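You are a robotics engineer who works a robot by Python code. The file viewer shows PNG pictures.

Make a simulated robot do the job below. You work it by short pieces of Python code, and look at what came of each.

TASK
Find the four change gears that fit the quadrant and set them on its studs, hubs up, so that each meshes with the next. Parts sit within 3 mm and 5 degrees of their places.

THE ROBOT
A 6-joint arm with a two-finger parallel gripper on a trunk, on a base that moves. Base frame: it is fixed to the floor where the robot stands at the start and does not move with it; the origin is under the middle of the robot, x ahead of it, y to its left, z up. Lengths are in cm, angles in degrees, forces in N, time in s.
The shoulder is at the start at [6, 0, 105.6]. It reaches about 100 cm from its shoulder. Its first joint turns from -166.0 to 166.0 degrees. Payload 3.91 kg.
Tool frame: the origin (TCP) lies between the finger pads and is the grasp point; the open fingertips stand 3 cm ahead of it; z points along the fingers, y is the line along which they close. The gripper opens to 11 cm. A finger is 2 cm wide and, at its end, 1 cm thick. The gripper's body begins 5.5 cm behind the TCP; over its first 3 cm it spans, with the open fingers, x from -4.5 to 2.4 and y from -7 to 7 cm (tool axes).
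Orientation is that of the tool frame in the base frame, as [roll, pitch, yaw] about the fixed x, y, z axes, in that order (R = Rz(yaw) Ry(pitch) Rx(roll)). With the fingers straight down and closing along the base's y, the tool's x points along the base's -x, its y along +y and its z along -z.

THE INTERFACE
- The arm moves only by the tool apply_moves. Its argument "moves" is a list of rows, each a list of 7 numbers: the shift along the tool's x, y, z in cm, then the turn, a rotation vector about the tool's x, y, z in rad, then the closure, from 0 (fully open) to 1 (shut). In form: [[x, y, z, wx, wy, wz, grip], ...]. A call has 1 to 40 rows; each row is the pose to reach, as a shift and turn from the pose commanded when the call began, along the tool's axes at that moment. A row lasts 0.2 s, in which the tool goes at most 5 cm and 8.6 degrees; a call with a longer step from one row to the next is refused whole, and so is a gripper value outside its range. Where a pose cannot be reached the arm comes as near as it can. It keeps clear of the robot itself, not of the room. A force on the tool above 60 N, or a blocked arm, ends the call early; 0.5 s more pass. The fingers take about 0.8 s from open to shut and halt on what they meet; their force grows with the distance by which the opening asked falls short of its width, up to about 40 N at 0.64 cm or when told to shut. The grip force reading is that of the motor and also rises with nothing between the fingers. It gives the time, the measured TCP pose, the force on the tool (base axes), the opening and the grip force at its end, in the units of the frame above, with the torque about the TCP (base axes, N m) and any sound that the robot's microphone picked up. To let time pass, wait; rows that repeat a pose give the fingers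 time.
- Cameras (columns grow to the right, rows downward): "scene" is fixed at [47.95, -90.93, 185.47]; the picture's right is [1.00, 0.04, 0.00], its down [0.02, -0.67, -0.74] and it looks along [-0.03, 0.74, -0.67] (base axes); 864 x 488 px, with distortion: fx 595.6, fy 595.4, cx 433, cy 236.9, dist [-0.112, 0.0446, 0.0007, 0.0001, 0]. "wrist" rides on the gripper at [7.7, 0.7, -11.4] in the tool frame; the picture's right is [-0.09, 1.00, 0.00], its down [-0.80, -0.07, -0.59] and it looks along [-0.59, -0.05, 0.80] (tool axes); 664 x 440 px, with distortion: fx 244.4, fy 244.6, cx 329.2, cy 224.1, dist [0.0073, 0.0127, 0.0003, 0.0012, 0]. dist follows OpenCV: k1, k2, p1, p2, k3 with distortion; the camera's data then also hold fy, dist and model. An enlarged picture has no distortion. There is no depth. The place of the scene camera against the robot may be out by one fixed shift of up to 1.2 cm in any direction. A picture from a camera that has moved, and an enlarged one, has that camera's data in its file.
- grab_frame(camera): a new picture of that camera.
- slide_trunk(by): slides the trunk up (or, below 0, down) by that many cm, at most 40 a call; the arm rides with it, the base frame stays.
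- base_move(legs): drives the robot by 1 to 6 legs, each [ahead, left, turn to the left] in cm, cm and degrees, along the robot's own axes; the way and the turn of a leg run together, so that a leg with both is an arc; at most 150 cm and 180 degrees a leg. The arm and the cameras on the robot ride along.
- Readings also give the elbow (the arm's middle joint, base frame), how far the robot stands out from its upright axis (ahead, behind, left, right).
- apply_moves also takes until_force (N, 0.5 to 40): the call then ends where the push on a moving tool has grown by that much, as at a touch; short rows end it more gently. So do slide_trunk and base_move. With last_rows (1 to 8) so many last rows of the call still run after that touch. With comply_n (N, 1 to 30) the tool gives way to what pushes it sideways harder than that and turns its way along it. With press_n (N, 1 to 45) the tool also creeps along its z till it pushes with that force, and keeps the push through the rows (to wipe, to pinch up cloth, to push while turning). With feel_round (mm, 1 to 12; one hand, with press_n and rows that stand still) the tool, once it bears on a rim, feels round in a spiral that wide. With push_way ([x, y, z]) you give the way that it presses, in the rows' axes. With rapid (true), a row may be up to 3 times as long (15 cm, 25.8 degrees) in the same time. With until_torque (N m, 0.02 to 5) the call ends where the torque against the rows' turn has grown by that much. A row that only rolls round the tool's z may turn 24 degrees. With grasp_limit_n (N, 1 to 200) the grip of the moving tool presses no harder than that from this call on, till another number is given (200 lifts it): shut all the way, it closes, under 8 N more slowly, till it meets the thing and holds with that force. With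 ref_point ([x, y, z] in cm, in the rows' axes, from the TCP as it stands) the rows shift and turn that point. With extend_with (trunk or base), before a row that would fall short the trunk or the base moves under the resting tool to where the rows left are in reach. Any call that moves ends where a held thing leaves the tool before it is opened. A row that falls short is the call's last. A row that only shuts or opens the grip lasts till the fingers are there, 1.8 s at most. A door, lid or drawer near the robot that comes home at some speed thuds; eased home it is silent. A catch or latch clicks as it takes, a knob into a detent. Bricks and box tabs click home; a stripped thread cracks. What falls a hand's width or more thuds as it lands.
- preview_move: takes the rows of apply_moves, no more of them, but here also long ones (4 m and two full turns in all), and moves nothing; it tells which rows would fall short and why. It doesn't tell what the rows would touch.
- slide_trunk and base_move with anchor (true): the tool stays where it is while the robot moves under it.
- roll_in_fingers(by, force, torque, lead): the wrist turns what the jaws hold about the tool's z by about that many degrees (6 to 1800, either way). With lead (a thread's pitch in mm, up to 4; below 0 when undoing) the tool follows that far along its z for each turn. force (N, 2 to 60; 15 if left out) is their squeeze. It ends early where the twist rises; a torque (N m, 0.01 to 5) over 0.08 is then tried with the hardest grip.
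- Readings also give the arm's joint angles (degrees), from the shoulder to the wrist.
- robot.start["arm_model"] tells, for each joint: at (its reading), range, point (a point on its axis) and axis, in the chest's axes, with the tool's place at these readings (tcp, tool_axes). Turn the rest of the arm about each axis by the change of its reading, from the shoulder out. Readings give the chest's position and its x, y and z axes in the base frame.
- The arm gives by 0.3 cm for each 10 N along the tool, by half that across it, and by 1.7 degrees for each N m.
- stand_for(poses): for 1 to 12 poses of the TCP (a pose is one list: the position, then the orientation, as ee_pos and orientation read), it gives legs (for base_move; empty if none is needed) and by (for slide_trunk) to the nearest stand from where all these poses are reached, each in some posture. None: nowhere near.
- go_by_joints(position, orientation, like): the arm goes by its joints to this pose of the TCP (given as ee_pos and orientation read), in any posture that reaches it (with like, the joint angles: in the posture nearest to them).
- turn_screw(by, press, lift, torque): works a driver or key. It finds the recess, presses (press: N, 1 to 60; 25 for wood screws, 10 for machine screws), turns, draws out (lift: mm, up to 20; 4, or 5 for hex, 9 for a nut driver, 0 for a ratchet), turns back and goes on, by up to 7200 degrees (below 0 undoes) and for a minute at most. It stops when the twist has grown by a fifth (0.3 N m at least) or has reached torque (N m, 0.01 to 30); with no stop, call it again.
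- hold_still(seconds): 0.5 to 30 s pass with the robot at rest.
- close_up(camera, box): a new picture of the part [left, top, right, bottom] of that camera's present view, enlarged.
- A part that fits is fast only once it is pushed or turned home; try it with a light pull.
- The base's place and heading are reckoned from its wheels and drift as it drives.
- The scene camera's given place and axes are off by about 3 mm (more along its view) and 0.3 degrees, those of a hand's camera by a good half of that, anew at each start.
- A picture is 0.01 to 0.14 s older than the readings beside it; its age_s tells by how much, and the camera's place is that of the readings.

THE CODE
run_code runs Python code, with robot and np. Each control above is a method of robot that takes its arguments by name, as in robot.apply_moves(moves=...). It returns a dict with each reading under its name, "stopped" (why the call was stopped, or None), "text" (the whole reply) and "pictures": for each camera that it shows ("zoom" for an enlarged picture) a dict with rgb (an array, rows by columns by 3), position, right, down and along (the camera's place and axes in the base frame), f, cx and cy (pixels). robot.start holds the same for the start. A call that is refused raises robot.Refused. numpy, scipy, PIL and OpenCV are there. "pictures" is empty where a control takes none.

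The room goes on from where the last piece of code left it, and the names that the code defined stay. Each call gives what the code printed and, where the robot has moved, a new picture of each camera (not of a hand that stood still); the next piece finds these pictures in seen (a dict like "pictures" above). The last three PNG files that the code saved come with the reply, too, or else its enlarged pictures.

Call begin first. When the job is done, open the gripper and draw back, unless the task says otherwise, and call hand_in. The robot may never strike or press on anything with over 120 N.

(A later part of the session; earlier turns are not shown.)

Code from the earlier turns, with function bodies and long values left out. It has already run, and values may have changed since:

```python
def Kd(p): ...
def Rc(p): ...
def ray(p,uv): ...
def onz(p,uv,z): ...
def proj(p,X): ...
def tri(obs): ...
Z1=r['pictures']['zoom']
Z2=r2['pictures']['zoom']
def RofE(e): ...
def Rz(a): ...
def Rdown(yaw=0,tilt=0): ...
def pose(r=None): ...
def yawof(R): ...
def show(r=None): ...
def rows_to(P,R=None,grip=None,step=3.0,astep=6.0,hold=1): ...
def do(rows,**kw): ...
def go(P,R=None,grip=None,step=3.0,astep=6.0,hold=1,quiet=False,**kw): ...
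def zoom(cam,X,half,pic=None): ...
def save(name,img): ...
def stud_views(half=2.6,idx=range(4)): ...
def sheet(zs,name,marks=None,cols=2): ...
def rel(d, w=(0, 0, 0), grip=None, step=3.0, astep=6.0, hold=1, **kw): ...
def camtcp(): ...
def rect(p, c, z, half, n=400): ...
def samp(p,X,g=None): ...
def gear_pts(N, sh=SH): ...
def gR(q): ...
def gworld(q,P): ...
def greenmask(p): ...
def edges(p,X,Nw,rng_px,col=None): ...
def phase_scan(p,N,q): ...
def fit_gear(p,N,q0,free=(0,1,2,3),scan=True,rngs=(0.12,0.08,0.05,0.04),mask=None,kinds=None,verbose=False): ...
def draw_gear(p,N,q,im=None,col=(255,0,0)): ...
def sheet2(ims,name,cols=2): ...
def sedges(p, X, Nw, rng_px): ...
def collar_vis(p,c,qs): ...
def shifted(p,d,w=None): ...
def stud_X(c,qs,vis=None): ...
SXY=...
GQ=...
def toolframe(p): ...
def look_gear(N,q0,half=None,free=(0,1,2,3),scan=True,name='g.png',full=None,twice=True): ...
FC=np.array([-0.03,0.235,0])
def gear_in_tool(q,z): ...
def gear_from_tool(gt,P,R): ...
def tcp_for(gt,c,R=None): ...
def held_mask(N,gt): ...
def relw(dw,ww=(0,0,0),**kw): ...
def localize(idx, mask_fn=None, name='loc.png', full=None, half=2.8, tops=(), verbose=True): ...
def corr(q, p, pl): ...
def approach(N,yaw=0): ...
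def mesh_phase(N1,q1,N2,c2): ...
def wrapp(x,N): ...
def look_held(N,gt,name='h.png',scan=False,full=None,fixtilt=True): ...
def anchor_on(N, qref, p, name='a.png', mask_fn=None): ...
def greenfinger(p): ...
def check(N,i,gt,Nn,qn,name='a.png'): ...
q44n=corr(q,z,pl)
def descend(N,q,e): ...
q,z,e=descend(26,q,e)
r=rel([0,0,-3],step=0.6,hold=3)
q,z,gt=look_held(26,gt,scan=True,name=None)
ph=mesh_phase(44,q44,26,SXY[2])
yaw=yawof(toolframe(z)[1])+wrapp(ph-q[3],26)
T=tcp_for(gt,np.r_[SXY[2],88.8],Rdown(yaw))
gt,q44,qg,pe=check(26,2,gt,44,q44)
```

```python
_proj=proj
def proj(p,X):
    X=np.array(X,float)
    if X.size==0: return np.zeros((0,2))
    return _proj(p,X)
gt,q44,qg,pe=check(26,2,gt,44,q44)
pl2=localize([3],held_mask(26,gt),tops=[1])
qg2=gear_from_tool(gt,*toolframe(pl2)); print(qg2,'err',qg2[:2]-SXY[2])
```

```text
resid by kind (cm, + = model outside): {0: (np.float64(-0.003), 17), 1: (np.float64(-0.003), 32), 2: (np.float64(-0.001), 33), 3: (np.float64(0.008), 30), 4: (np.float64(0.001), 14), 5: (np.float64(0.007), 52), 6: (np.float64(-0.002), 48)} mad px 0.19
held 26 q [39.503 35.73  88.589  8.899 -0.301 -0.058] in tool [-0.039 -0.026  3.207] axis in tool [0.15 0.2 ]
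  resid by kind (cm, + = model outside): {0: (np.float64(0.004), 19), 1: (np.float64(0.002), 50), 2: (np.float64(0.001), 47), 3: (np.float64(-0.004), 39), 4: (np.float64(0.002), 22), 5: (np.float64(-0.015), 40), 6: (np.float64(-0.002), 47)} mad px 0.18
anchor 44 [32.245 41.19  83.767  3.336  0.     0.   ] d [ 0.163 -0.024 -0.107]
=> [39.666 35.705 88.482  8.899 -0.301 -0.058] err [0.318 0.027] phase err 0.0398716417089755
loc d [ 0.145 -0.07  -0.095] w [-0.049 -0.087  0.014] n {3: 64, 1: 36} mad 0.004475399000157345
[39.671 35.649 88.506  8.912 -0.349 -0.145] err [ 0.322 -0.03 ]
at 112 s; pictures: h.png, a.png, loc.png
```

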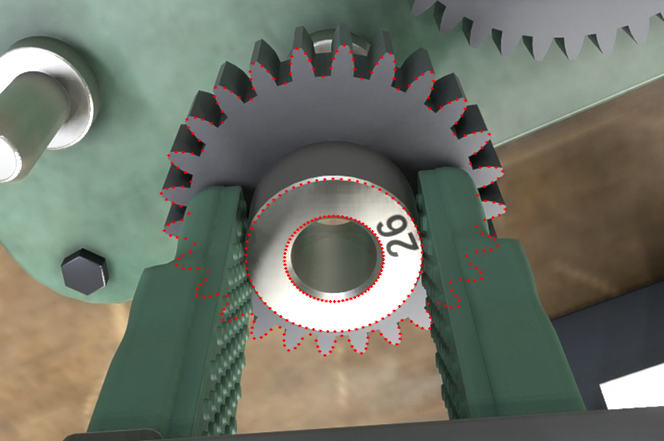

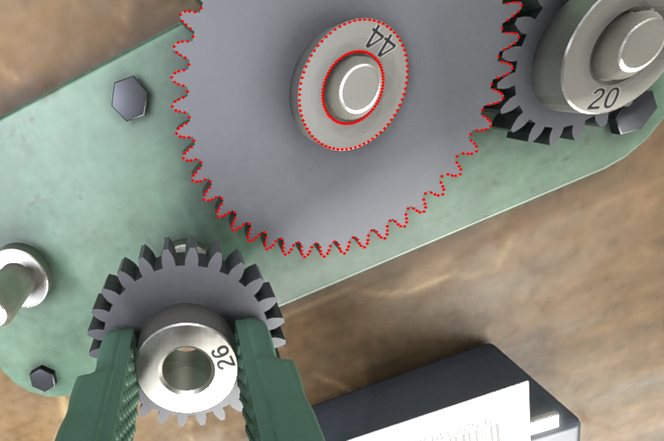

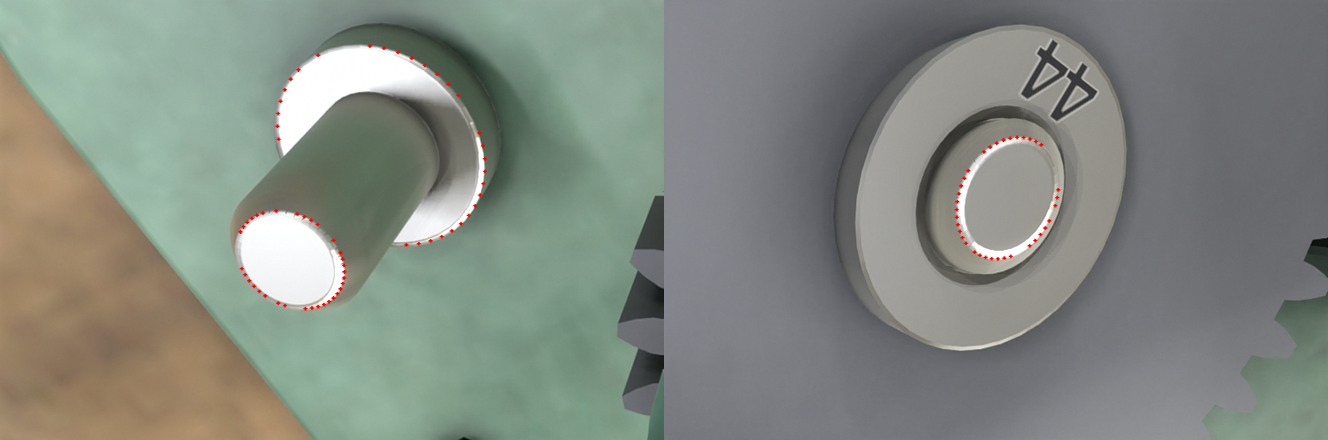

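```python
r=relw([-0.33,0.0,-0.75],step=0.3,hold=3); show(r)
gt,q44,qg,pe=check(26,2,gt,44,q44)
```

```text
t 113.4 pos [39.21, 35.51, 90.77] ori [-179.8, 0.0, -176.8] F [0.3, -0.4, -4.3] T [-0.01, 0.01, 0.01] gap 3.3 gf 40.0 stop None
  resid by kind (cm, + = model outside): {0: (np.float64(-0.003), 16), 1: (np.float64(-0.003), 31), 2: (np.float64(-0.002), 32), 3: (np.float64(0.008), 30), 4: (np.float64(0.0), 14), 5: (np.float64(0.006), 52), 6: (np.float64(-0.002), 48)} mad px 0.2
held 26 q [39.333 35.8   87.78   8.887 -0.412 -0.134] in tool [-0.039 -0.026  3.207] axis in tool [0.15 0.2 ]
  resid by kind (cm, + = model outside): {0: (np.float64(0.003), 19), 1: (np.float64(0.002), 41), 2: (np.float64(0.002), 42), 3: (np.float64(-0.005), 41), 4: (np.float64(0.002), 23), 5: (np.float64(-0.02), 34), 6: (np.float64(-0.0), 53)} mad px 0.17
anchor 44 [32.457 41.213 83.748  3.347  0.     0.   ] d [-0.049 -0.047 -0.088]
=> [39.283 35.753 87.693  8.887 -0.412 -0.134] err [-0.065  0.074] phase err 0.04515836942891127
at 113 s; pictures: scene, wrist, h.png, a.png
```

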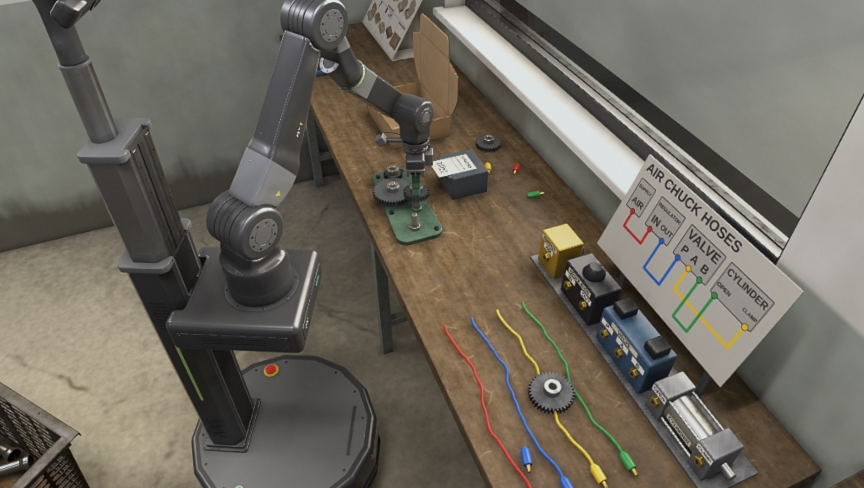

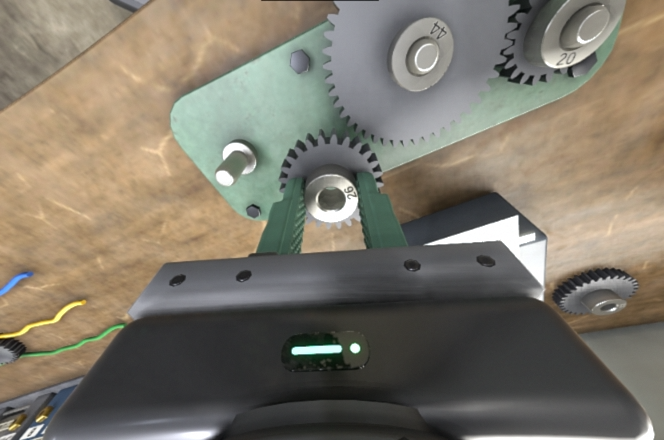

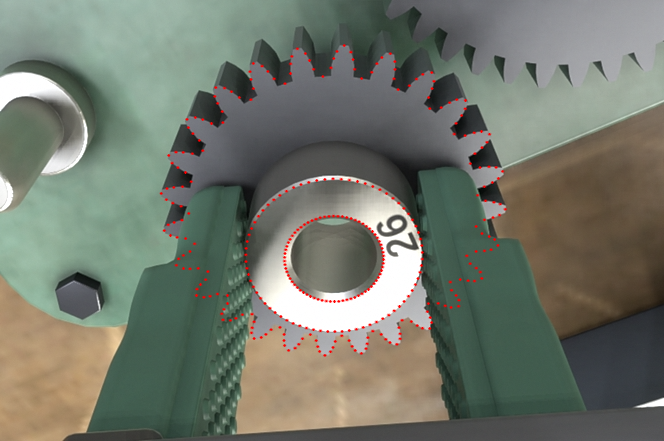

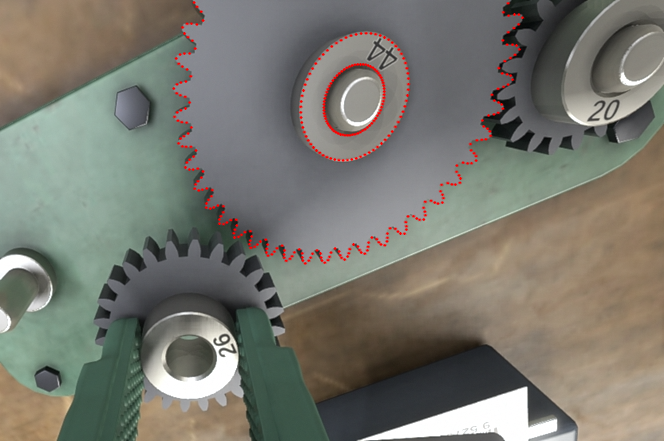

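```python
r=relw([0.02,-0.03,-0.2],step=0.3,hold=1); show(r)
r=relw([0,0,-1.9],step=0.15,hold=3,until_force=10,comply_n=3); show(r); print(r.get('mean force'))
gt,q44,qg,pe=check(26,2,gt,44,q44)
```

```text
t 114.1 pos [39.23, 35.49, 90.83] ori [-179.8, 0.0, -176.8] F [0.3, -0.4, -5.0] T [0.01, 0.01, 0.01] gap 3.3 gf 40.2 stop None
t 117.5 pos [39.23, 35.41, 88.99] ori [-179.7, -0.1, -176.8] F [-2.6, -1.3, -3.5] T [-0.07, 0.09, -0.01] gap 3.31 gf 40.2 stop None
[-2.14, -1.41, -3.1]
  resid by kind (cm, + = model outside): {0: (np.float64(-0.001), 12), 1: (np.float64(-0.001), 30), 2: (np.float64(-0.003), 25), 3: (np.float64(0.006), 28), 4: (np.float64(-0.005), 10), 5: (np.float64(0.004), 38), 6: (np.float64(-0.0), 49)} mad px 0.33
held 26 q [39.275 35.733 85.685  8.338 -0.376  0.013] in tool [-0.039 -0.027  3.212] axis in tool [0.15 0.2 ]
  resid by kind (cm, + = model outside): {0: (np.float64(0.002), 16), 1: (np.float64(0.003), 41), 2: (np.float64(0.003), 41), 3: (np.float64(-0.003), 36), 4: (np.float64(0.003), 24), 5: (np.float64(-0.023), 39), 6: (np.float64(0.001), 59)} mad px 0.17
anchor 44 [32.37  41.164 83.694  3.307  0.     0.   ] d [ 0.038  0.002 -0.034]
=> [39.313 35.734 85.651  8.338 -0.376  0.013] err [-0.035  0.056] phase err -0.5698671587936417
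at 118 s; pictures: scene, wrist, h.png, a.png
```

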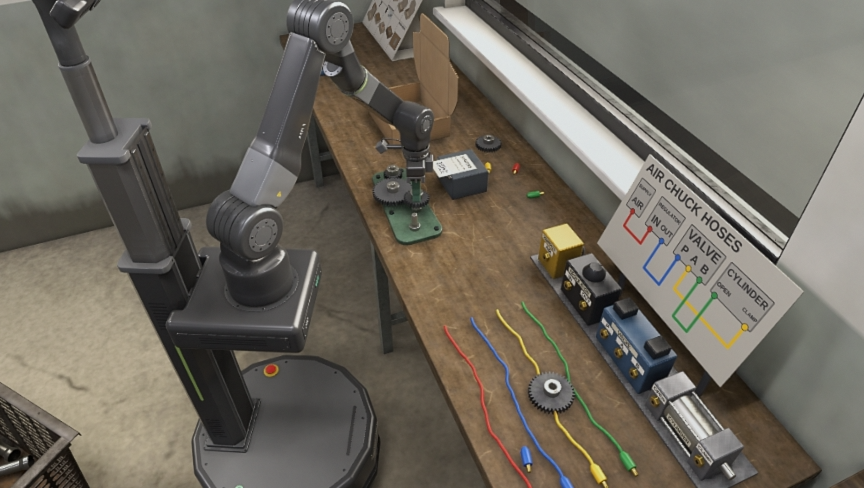

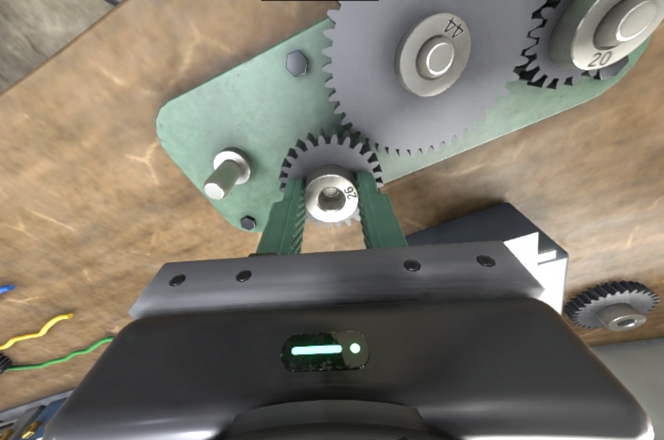

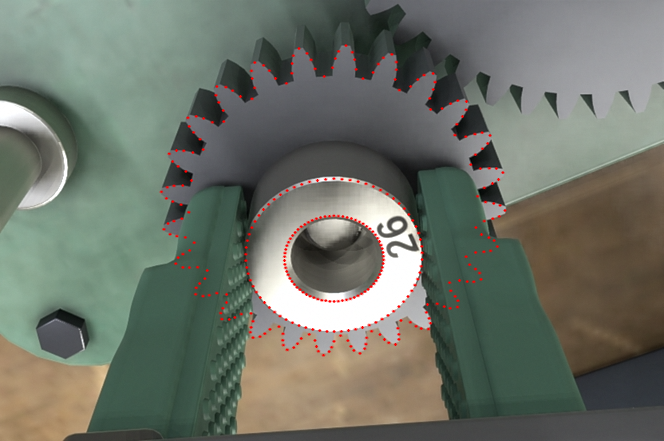

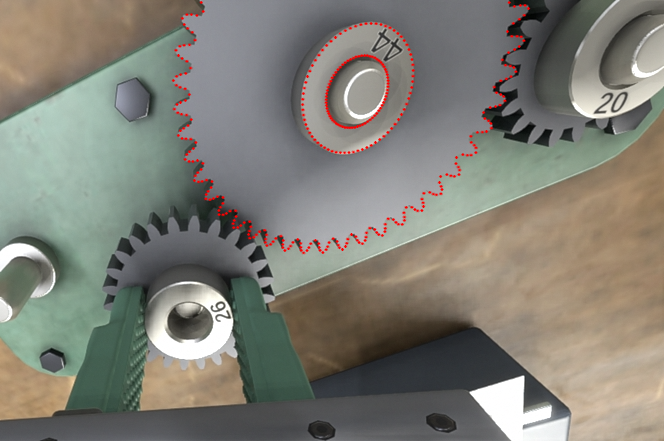

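```python
r=relw([-0.06,-0.04,0],(0,0,0.35),hold=3); show(r); print(r.get('mean force'))
r=relw([0,0,-2.5],step=0.12,hold=0,until_force=8,comply_n=3); show(r)
gt,q44,qg,pe=check(26,2,gt,44,q44)
```

```text
t 118.4 pos [39.32, 35.4, 88.92] ori [-179.8, -0.3, -176.5] F [-2.8, -0.7, -6.0] T [-0.04, 0.06, 0.0] gap 3.31 gf 39.9 stop None
[-2.61, -0.24, -4.6]
t 123.1 pos [39.19, 35.48, 86.87] ori [-179.9, -0.2, -176.4] F [-3.6, -0.1, -3.6] T [0.01, 0.09, 0.02] gap 3.28 gf 40.4 stop stopped in row 21: the force on the tool changed by as much as was asked; the commanded pose now lies on the row's line, as far along as the tool got
  resid by kind (cm, + = model outside): {0: (np.float64(-0.0), 15), 1: (np.float64(-0.004), 29), 2: (np.float64(-0.004), 29), 3: (np.float64(0.007), 31), 4: (np.float64(-0.004), 12), 5: (np.float64(0.004), 48), 6: (np.float64(0.001), 48)} mad px 0.36
held 26 q [39.309 35.638 83.673  8.386 -0.456  0.135] in tool [-0.033 -0.028  3.217] axis in tool [0.15 0.2 ]
  resid by kind (cm, + = model outside): {0: (np.float64(0.005), 18), 1: (np.float64(0.002), 36), 2: (np.float64(0.002), 38), 3: (np.float64(-0.006), 38), 4: (np.float64(0.002), 19), 5: (np.float64(-0.013), 35), 6: (np.float64(-0.004), 53)} mad px 0.18
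anchor 44 [32.42  41.094 83.68   3.376  0.     0.   ] d [-0.012  0.071 -0.02 ]
=> [39.297 35.71  83.653  8.386 -0.456  0.135] err [-0.052  0.031] phase err -0.40590665036920015
at 123 s; pictures: scene, wrist, h.png, a.png
```

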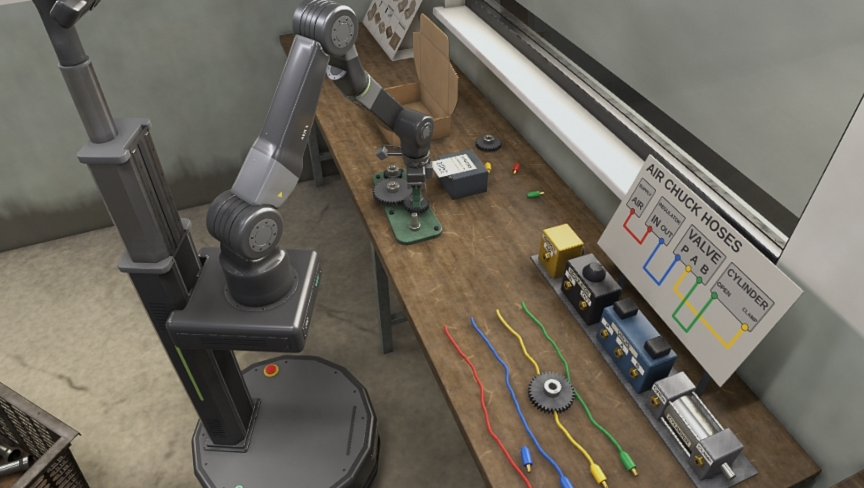

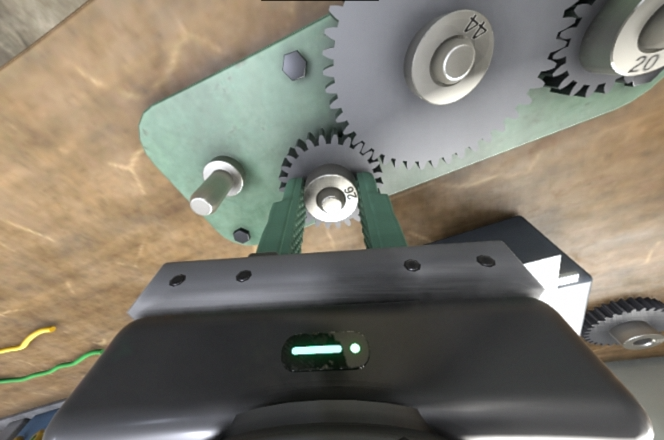

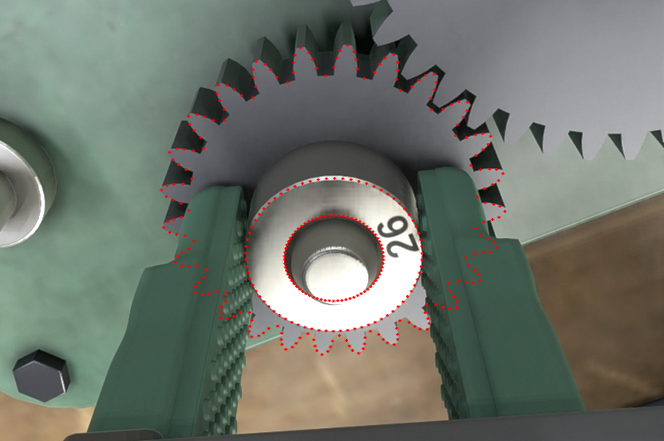

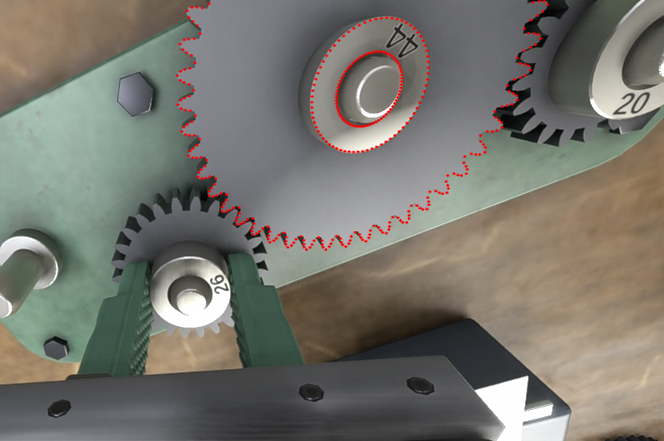

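```python
r=do([[0,0,0,0,0,0,0.58]]*3); show(r)
r=relw([0,0,4],step=1.0,hold=0); show(r)
r=go([39,34,96],Rdown(0),grip=0.0,step=2,hold=3)
p=camtcp(); pl=localize([3],full=p,tops=[1,2],name=None)
q,z=look_gear(26,np.r_[SXY[2],83.65,8.4,0,0],full=p,name=None); q26=corr(q,z,pl); print(q26,q26[:2]-SXY[2])
zz=zoom('wrist',np.r_[SXY[2]*.65+SXY[1]*.35,83.6],4,p); save('m.png',zz['rgb'])
print('valve foot',[onz(Z2,uv,80.5) for uv in [(654,160),(805,358)]])
q26=np.r_[q26[:4],0,0]
q=GQ[36]
go([q[0],q[1],96],Rdown(0),grip=0.4,step=3,hold=2)
```

```text
t 124.2 pos [39.3, 35.45, 86.86] ori [-179.8, -0.2, -176.4] F [0.0, 0.6, -0.3] T [0.01, 0.0, 0.01] gap 4.58 gf 0.0 stop None
t 125.6 pos [39.3, 35.46, 90.84] ori [-179.8, -0.2, -176.4] F [-0.1, -0.1, -0.8] T [-0.01, -0.01, 0.01] gap 4.58 gf 0.1 stop None
t 126.9 pos [38.87, 33.74, 96.0] ori [179.8, 0.3, 179.9] F [-0.9, -0.2, -0.9] T [0.01, 0.01, 0.01] gap 10.99 gf 0.0 stop None
loc d [ 0.041 -0.153 -0.012] w [-0.038 -0.063 -0.001] n {3: 68, 1: 25, 2: 39} mad 0.004915342161256024
  resid by kind (cm, + = model outside): {0: (np.float64(-0.001), 23), 1: (np.float64(-0.001), 43), 2: (np.float64(-0.0), 47), 3: (np.float64(0.009), 40), 4: (np.float64(0.0), 22), 5: (np.float64(0.004), 48), 6: (np.float64(-0.005), 62)} mad px 0.2
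[39.269 35.637 83.695  8.469 -0.038 -0.063] [-0.08  -0.042]
valve foot [array([81.625, -6.905, 80.5  ]), array([ 88.157, -21.658,  80.5  ])]
t 132.5 pos [69.9, -20.92, 95.79] ori [-179.9, -0.1, 179.9] F [-0.7, 0.3, 0.0] T [0.0, 0.0, -0.04] gap 6.64 gf 0.1 stop None
at 133 s; pictures: scene, wrist, m.png
```

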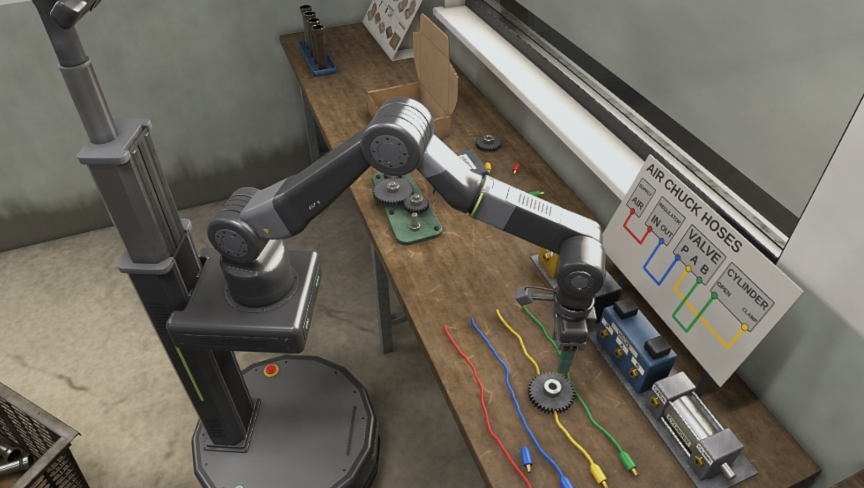

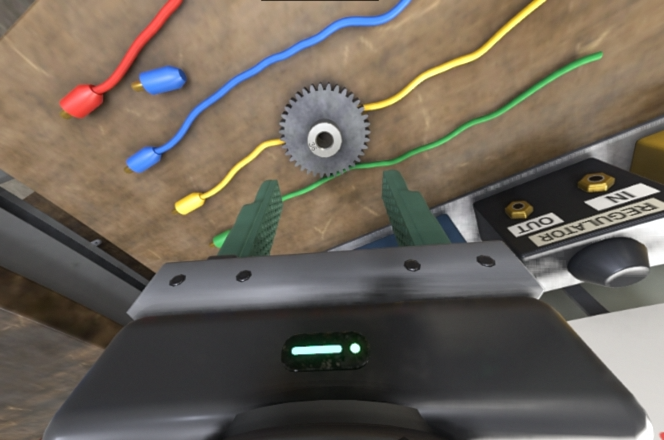

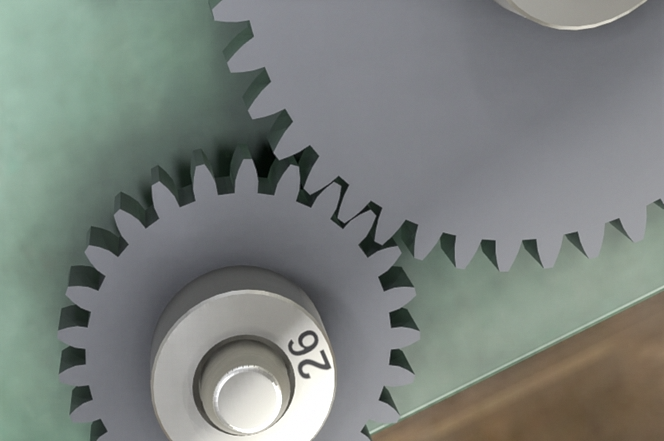

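```python
q=GQ[36]
go([q[0],q[1]-0.2,88.5],Rdown(0),grip=0.4,step=2,hold=2)
q,z=look_gear(36,GQ[36],name='g.png'); P,R=toolframe(z); e=R.T@(q[:3]-P)-FC; print(q,'in tool',e,P)
```

```text
t 134.0 pos [70.17, -21.68, 88.52] ori [180.0, -0.1, -180.0] F [-1.0, -0.4, 0.1] T [-0.01, -0.03, -0.01] gap 6.64 gf 0.1 stop None
  resid by kind (cm, + = model outside): {0: (np.float64(0.0), 21), 1: (np.float64(-0.002), 55), 2: (np.float64(-0.001), 46), 3: (np.float64(-0.002), 55), 4: (np.float64(0.001), 27), 5: (np.float64(0.002), 55), 6: (np.float64(-0.004), 58)} mad px 0.12
[ 69.94  -21.166  81.295   9.684   0.      0.   ] in tool [0.173 0.122 7.229] [ 70.091 -21.508  88.525]
at 134 s; pictures: scene, wrist, g.png
```

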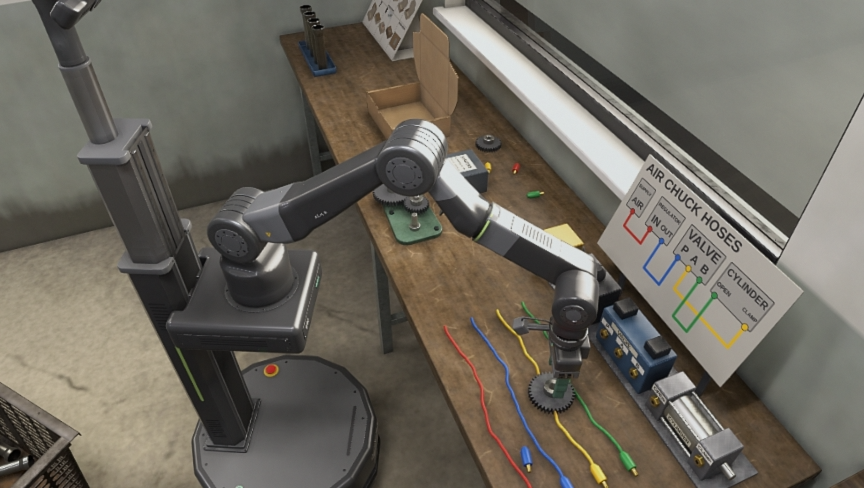

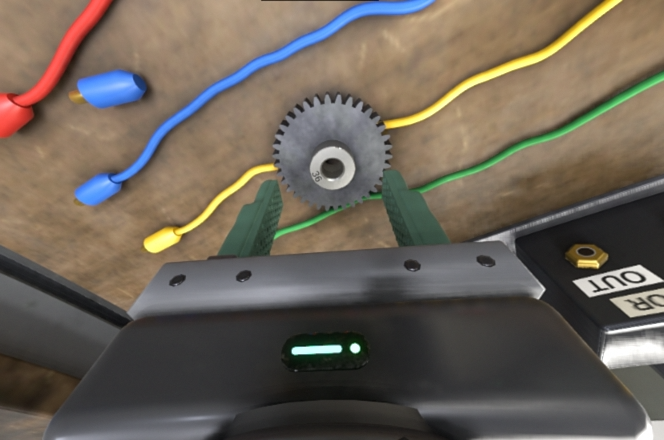

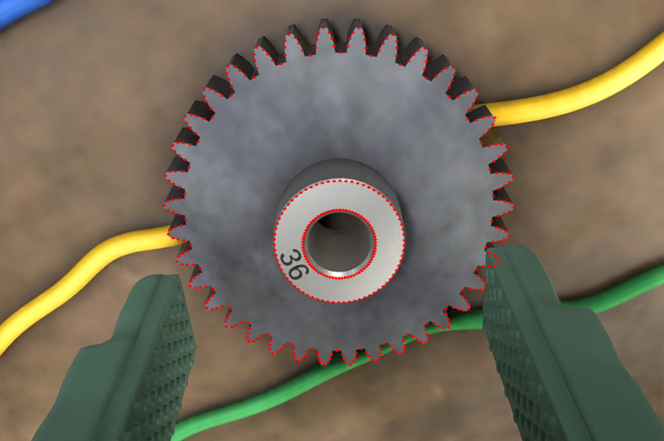

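```python
q,z,e=descend(36,q,e)
assert np.abs(e[:2]).max()<0.25 and 3.1<e[2]<3.35
r=rel([e[0]*0.5,e[1]*0.5,0],hold=1)
r=do([[0,0,0,0,0,0,1.0]]*3); show(r)
gt=gear_in_tool(q,z)
r=rel([0,0,-3],step=0.6,hold=3); show(r); print(r.get('mean force'))
q,z,gt=look_held(36,gt,scan=True,fixtilt=False)
```

```text
t 135.2 pos [69.78, -21.6, 85.37] ori [180.0, -0.1, -180.0] F [-0.6, -0.4, -0.4] T [0.0, 0.02, 0.01] gap 6.64 gf 0.1 stop None
  resid by kind (cm, + = model outside): {0: (np.float64(0.002), 22), 1: (np.float64(-0.002), 45), 2: (np.float64(-0.001), 44), 3: (np.float64(-0.001), 42), 4: (np.float64(0.001), 23), 5: (np.float64(0.003), 48), 6: (np.float64(-0.003), 54)} mad px 0.1
[ 70.012 -21.234  81.327   9.63    0.      0.   ] in tool [-0.126  0.083  4.061]
t 136.6 pos [69.9, -21.53, 84.6] ori [180.0, -0.2, -180.0] F [0.4, 0.5, 0.0] T [0.01, 0.02, 0.0] gap 4.94 gf 0.0 stop None
  resid by kind (cm, + = model outside): {0: (np.float64(0.003), 24), 1: (np.float64(-0.002), 44), 2: (np.float64(-0.001), 42), 3: (np.float64(-0.002), 42), 4: (np.float64(0.001), 20), 5: (np.float64(0.001), 50), 6: (np.float64(-0.003), 63)} mad px 0.11
[ 69.939 -21.232  81.348   9.66    0.      0.   ] in tool [0.042 0.04  3.311]
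t 138.4 pos [69.88, -21.51, 84.65] ori [-180.0, -0.4, 179.9] F [0.6, -1.3, -0.3] T [-0.13, 0.02, 0.04] gap 3.3 gf 40.2 stop None
t 140.1 pos [70.11, -21.57, 87.46] ori [179.9, -0.4, 179.8] F [-0.5, -0.3, -7.2] T [0.0, 0.01, 0.01] gap 3.3 gf 39.9 stop None
[0.18, -0.22, -7.12]
  resid by kind (cm, + = model outside): {0: (np.float64(0.002), 23), 1: (np.float64(-0.002), 48), 2: (np.float64(-0.001), 48), 3: (np.float64(-0.002), 42), 4: (np.float64(-0.0), 26), 5: (np.float64(0.004), 38), 6: (np.float64(-0.003), 57)} mad px 0.1
held 36 q [ 70.003 -21.232  84.334   9.445   0.017   0.047] in tool [-0.012 -0.027  3.333] axis in tool [0.339 0.095]
at 140 s; pictures: scene, wrist, g2.png, h.png
```

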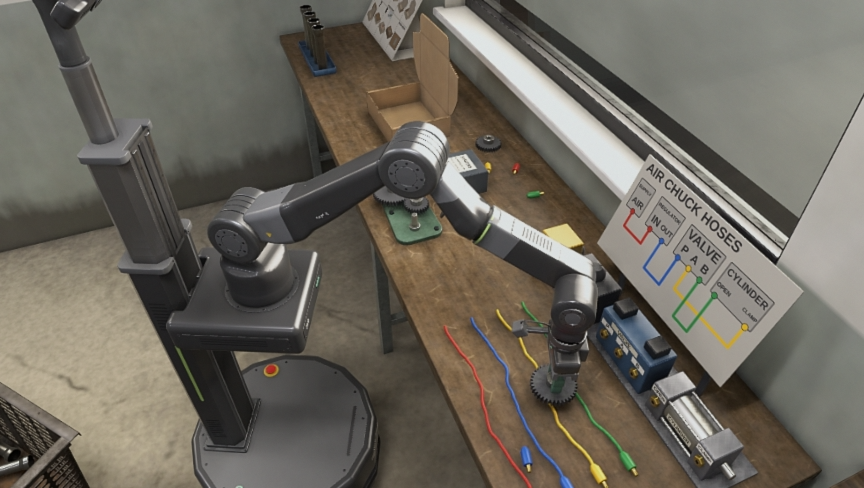

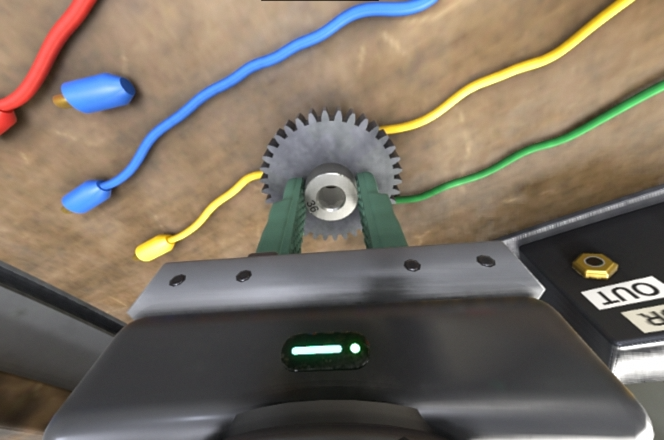

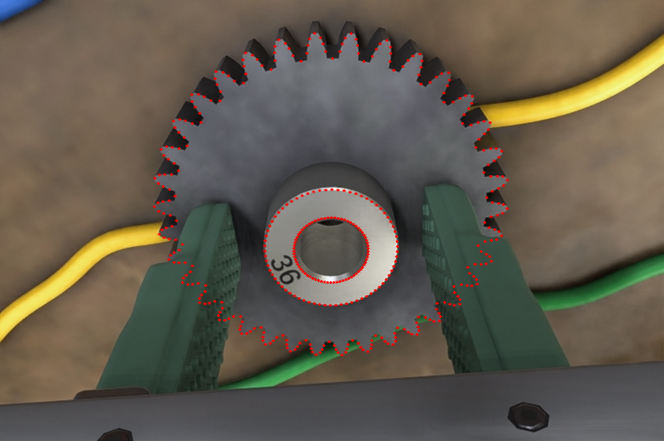

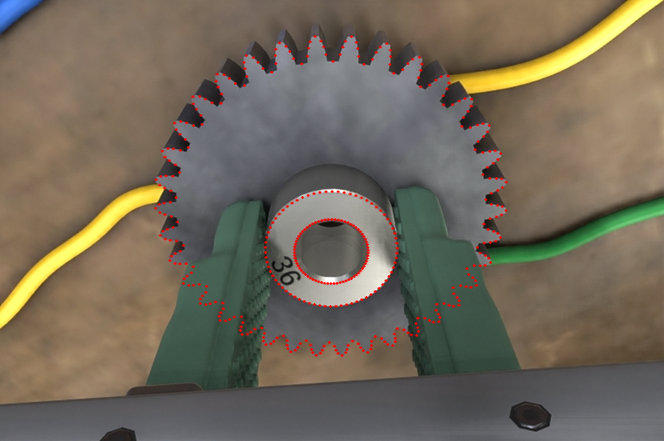

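```python
c4=SXY[3]+[-0.05,0.0]
ph=mesh_phase(26,q26,36,c4); yaw=yawof(toolframe(z)[1])+wrapp(ph-q[3],36); print('want',ph,'yaw',yaw)
go([70,-21.5,96],Rdown(0),step=2,quiet=True)
T=tcp_for(gt,np.r_[c4,88.8],Rdown(yaw)); print(T)
go([T[0],T[1],96],Rdown(yaw),step=2,quiet=True)
go(T,Rdown(yaw),step=1,hold=3)
def check2(gt,q26,q44):
    p=camtcp()
    q,z,gt=look_held(36,gt,full=p,fixtilt=False)
    pl,q26=anchor_on(26,q26,p,mask_fn=held_mask(36,gt),name='a.png')
    qg=gear_from_tool(gt,*toolframe(pl)); pe=wrapp(qg[3]-mesh_phase(26,q26,36,c4),36)
    print('=> by 26',qg,'err',qg[:2]-c4,'phase err',pe)
    pl,q44=anchor_on(44,q44,p,mask_fn=held_mask(36,gt),name='a2.png')
    qg2=gear_from_tool(gt,*toolframe(pl)); print('=> by 44',qg2,'err',qg2[:2]-c4)
    return gt,q26,q44,qg,pe
gt,q26,q44,qg,pe=check2(gt,q26,q44)
```

```text
want 3.372520757994238 yaw 3.937342794684107
[39.2   27.624 92.133]
t 150.1 pos [39.43, 27.72, 91.97] ori [-179.9, 0.0, -175.7] F [0.2, -0.1, -7.1] T [0.01, 0.02, -0.02] gap 3.3 gf 40.2 stop None
  resid by kind (cm, + = model outside): {0: (np.float64(0.002), 23), 1: (np.float64(-0.0), 46), 2: (np.float64(-0.0), 47), 3: (np.float64(-0.001), 45), 4: (np.float64(-0.001), 25), 5: (np.float64(-0.001), 47), 6: (np.float64(0.0), 54)} mad px 0.1
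held 36 q [39.47  27.97  88.7   13.676 -0.244 -0.236] in tool [-0.015 -0.027  3.335] axis in tool [0.414 0.054]
  resid by kind (cm, + = model outside): {0: (np.float64(-0.001), 14), 1: (np.float64(-0.0), 32), 2: (np.float64(-0.001), 36), 3: (np.float64(0.008), 28), 4: (np.float64(-0.003), 18), 5: (np.float64(0.002), 59), 6: (np.float64(0.002), 59)} mad px 0.17
anchor 26 [39.241 35.719 83.691  8.455  0.     0.   ] d [ 0.027 -0.082  0.004]
=> by 26 [39.498 27.888 88.704 13.676 -0.244 -0.236] err [0.27  0.054] phase err 0.2936376267237115
  resid by kind (cm, + = model outside): {0: (np.float64(0.003), 23), 1: (np.float64(-0.001), 52), 2: (np.float64(0.0), 46), 3: (np.float64(-0.005), 46), 4: (np.float64(0.002), 26), 5: (np.float64(-0.004), 34), 6: (np.float64(-0.005), 38)} mad px 0.2
anchor 44 [32.381 41.159 83.724  3.319  0.     0.   ] d [ 0.027  0.006 -0.064]
=> by 44 [39.498 27.976 88.636 13.676 -0.244 -0.236] err [0.27  0.142]
at 150 s; pictures: scene, wrist, h.png, a.png, a2.png
```

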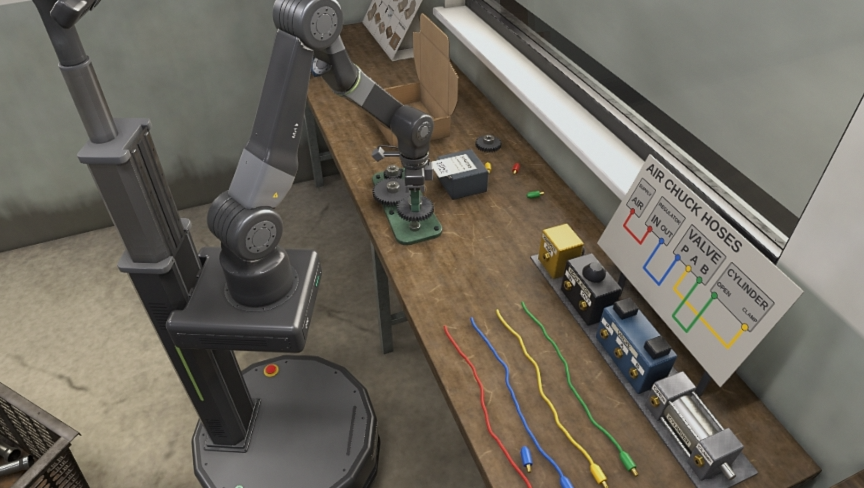

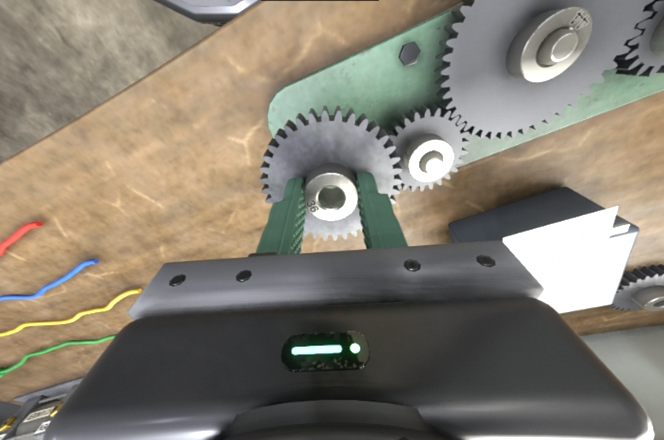

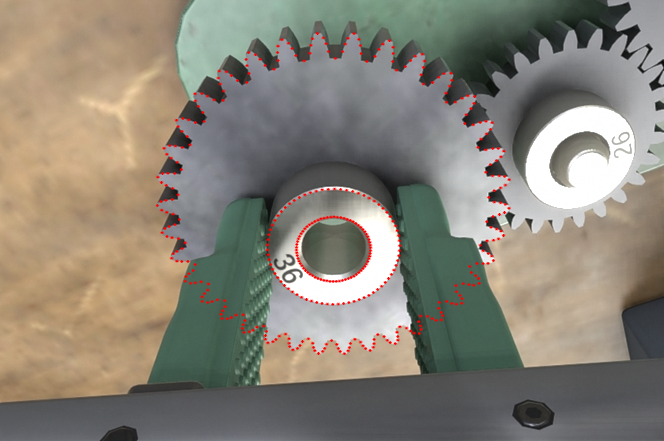

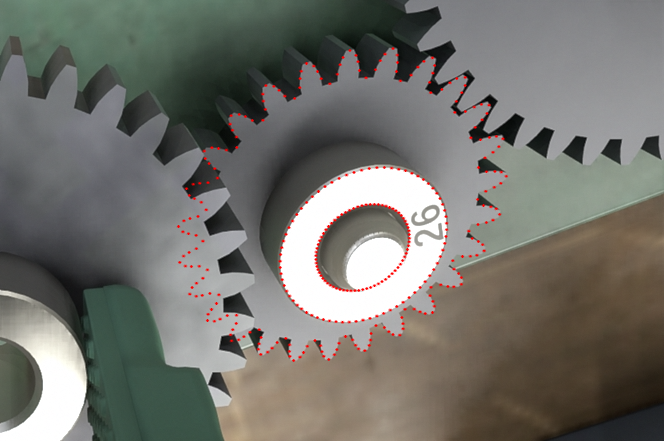

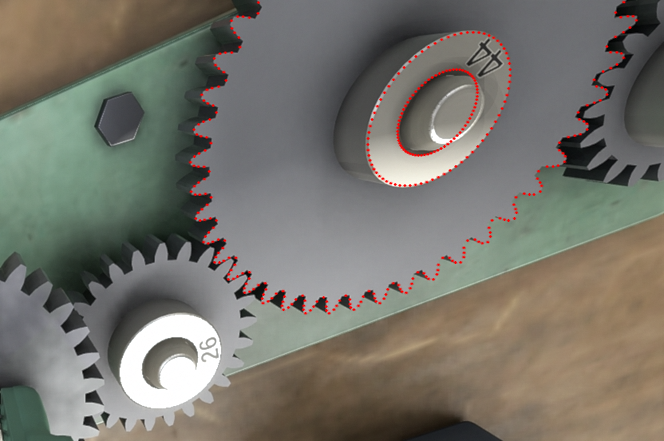

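```python
r=relw([-0.26,-0.05,-0.95],(0,0,-0.25),step=0.3,hold=3); show(r)
gt,q26,q44,qg,pe=check2(gt,q26,q44)
```

```text
t 151.8 pos [39.14, 27.58, 91.0] ori [-179.9, 0.0, -176.3] F [0.4, 0.5, -6.9] T [0.02, 0.01, 0.03] gap 3.3 gf 39.7 stop None
  resid by kind (cm, + = model outside): {0: (np.float64(0.002), 24), 1: (np.float64(-0.001), 46), 2: (np.float64(0.0), 48), 3: (np.float64(-0.002), 48), 4: (np.float64(-0.0), 24), 5: (np.float64(0.002), 44), 6: (np.float64(-0.002), 56)} mad px 0.1
held 36 q [39.226 27.962 87.617 13.06  -0.224 -0.317] in tool [-0.015 -0.026  3.337] axis in tool [0.433 0.048]
  resid by kind (cm, + = model outside): {0: (np.float64(-0.003), 16), 1: (np.float64(-0.002), 32), 2: (np.float64(-0.002), 37), 3: (np.float64(0.009), 33), 4: (np.float64(-0.001), 20), 5: (np.float64(0.001), 59), 6: (np.float64(0.002), 51)} mad px 0.14
anchor 26 [39.288 35.757 83.633  8.348  0.     0.   ] d [-0.019 -0.119  0.062]
=> by 26 [39.207 27.843 87.679 13.06  -0.224 -0.317] err [-0.021  0.009] phase err -0.3994260922257684
  resid by kind (cm, + = model outside): {0: (np.float64(0.005), 23), 1: (np.float64(-0.001), 45), 2: (np.float64(-0.001), 50), 3: (np.float64(-0.007), 46), 4: (np.float64(0.002), 25), 5: (np.float64(0.001), 44), 6: (np.float64(-0.002), 49)} mad px 0.19
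anchor 44 [32.444 41.212 83.654  3.233  0.     0.   ] d [-0.036 -0.046  0.006]
=> by 44 [39.19  27.916 87.623 13.06  -0.224 -0.317] err [-0.038  0.082]
at 152 s; pictures: scene, wrist, h.png, a.png, a2.png
```

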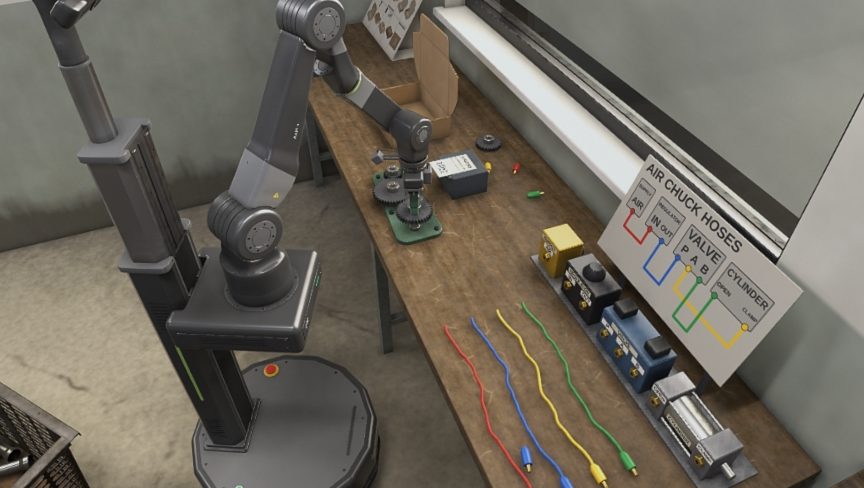

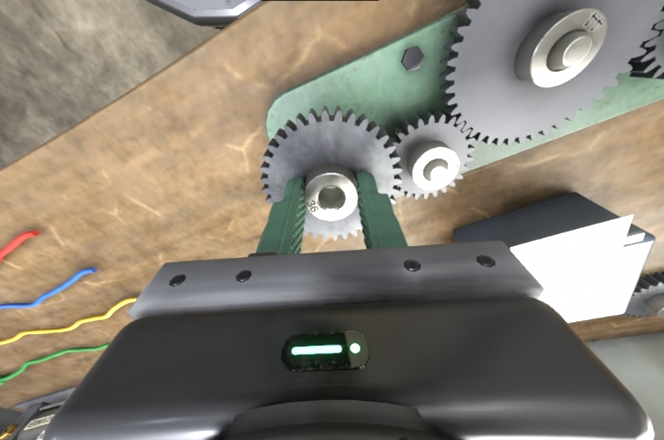

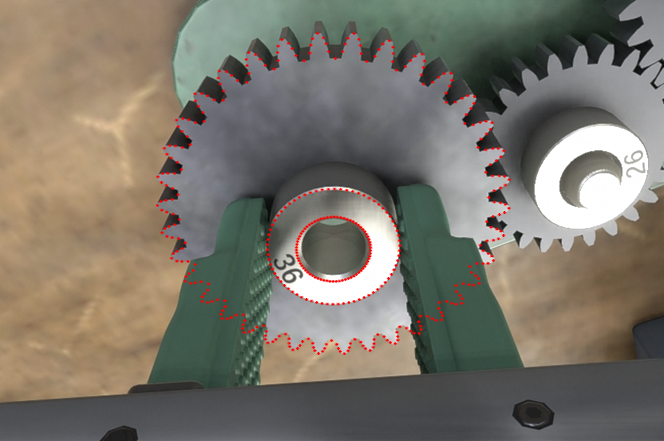

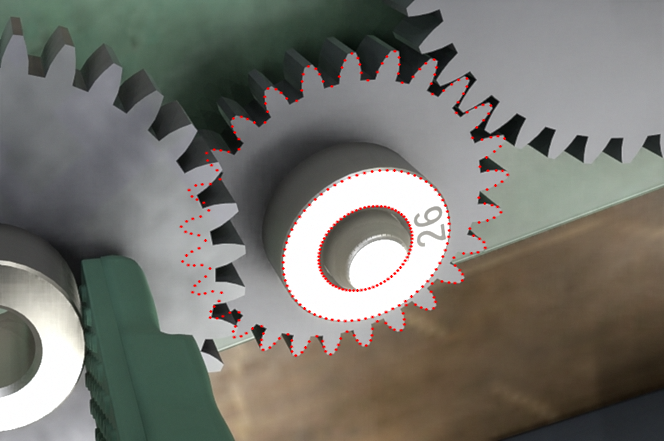

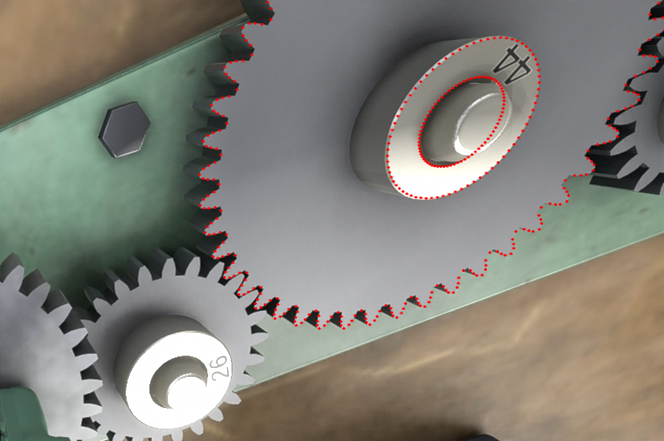

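```python
r=relw([0.0,0.0,-0.2],(0,0,0.15),step=0.3,hold=1); show(r)
r=relw([0,0,-1.9],step=0.15,hold=3,until_force=10,comply_n=3); show(r); print(r.get('mean force'))
gt,q26,q44,qg,pe=check2(gt,q26,q44)
print('phase err with the held place',wrapp(qg[3]-mesh_phase(26,q26,36,qg[:2]),36))
```

```text
t 152.3 pos [39.15, 27.66, 90.77] ori [-179.8, -0.1, -175.8] F [0.1, -0.6, -8.2] T [0.01, -0.02, -0.03] gap 3.3 gf 40.1 stop None
t 155.7 pos [39.26, 27.68, 89.06] ori [-179.9, -0.1, -175.8] F [1.0, 1.3, -7.0] T [0.04, -0.03, -0.02] gap 3.3 gf 40.1 stop None
[-0.03, 0.9, -7.36]
  resid by kind (cm, + = model outside): {0: (np.float64(0.003), 26), 1: (np.float64(-0.002), 47), 2: (np.float64(-0.001), 48), 3: (np.float64(-0.001), 45), 4: (np.float64(-0.001), 24), 5: (np.float64(0.005), 47), 6: (np.float64(-0.001), 51)} mad px 0.1
held 36 q [39.074 28.038 85.641 13.668 -0.283 -0.219] in tool [-0.013 -0.025  3.332] axis in tool [0.34  0.065]
  resid by kind (cm, + = model outside): {0: (np.float64(-0.004), 13), 1: (np.float64(-0.002), 32), 2: (np.float64(-0.001), 32), 3: (np.float64(0.007), 39), 4: (np.float64(-0.003), 18), 5: (np.float64(0.002), 56), 6: (np.float64(0.002), 46)} mad px 0.17
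anchor 26 [39.154 35.817 83.727  8.477  0.     0.   ] d [ 0.115 -0.179 -0.032]
=> by 26 [39.188 27.858 85.609 13.668 -0.283 -0.219] err [-0.04   0.024] phase err 0.30139867377193674
  resid by kind (cm, + = model outside): {0: (np.float64(0.002), 21), 1: (np.float64(-0.001), 42), 2: (np.float64(-0.001), 39), 3: (np.float64(-0.009), 39), 4: (np.float64(-0.002), 19), 5: (np.float64(0.006), 42), 6: (np.float64(-0.001), 50)} mad px 0.17
anchor 44 [32.307 41.271 83.725  3.323  0.     0.   ] d [ 0.101 -0.106 -0.065]
=> by 44 [39.175 27.932 85.576 13.668 -0.283 -0.219] err [-0.053  0.098]
phase err with the held place 0.8073469883317248
at 156 s; pictures: scene, wrist, h.png, a.png, a2.png
```

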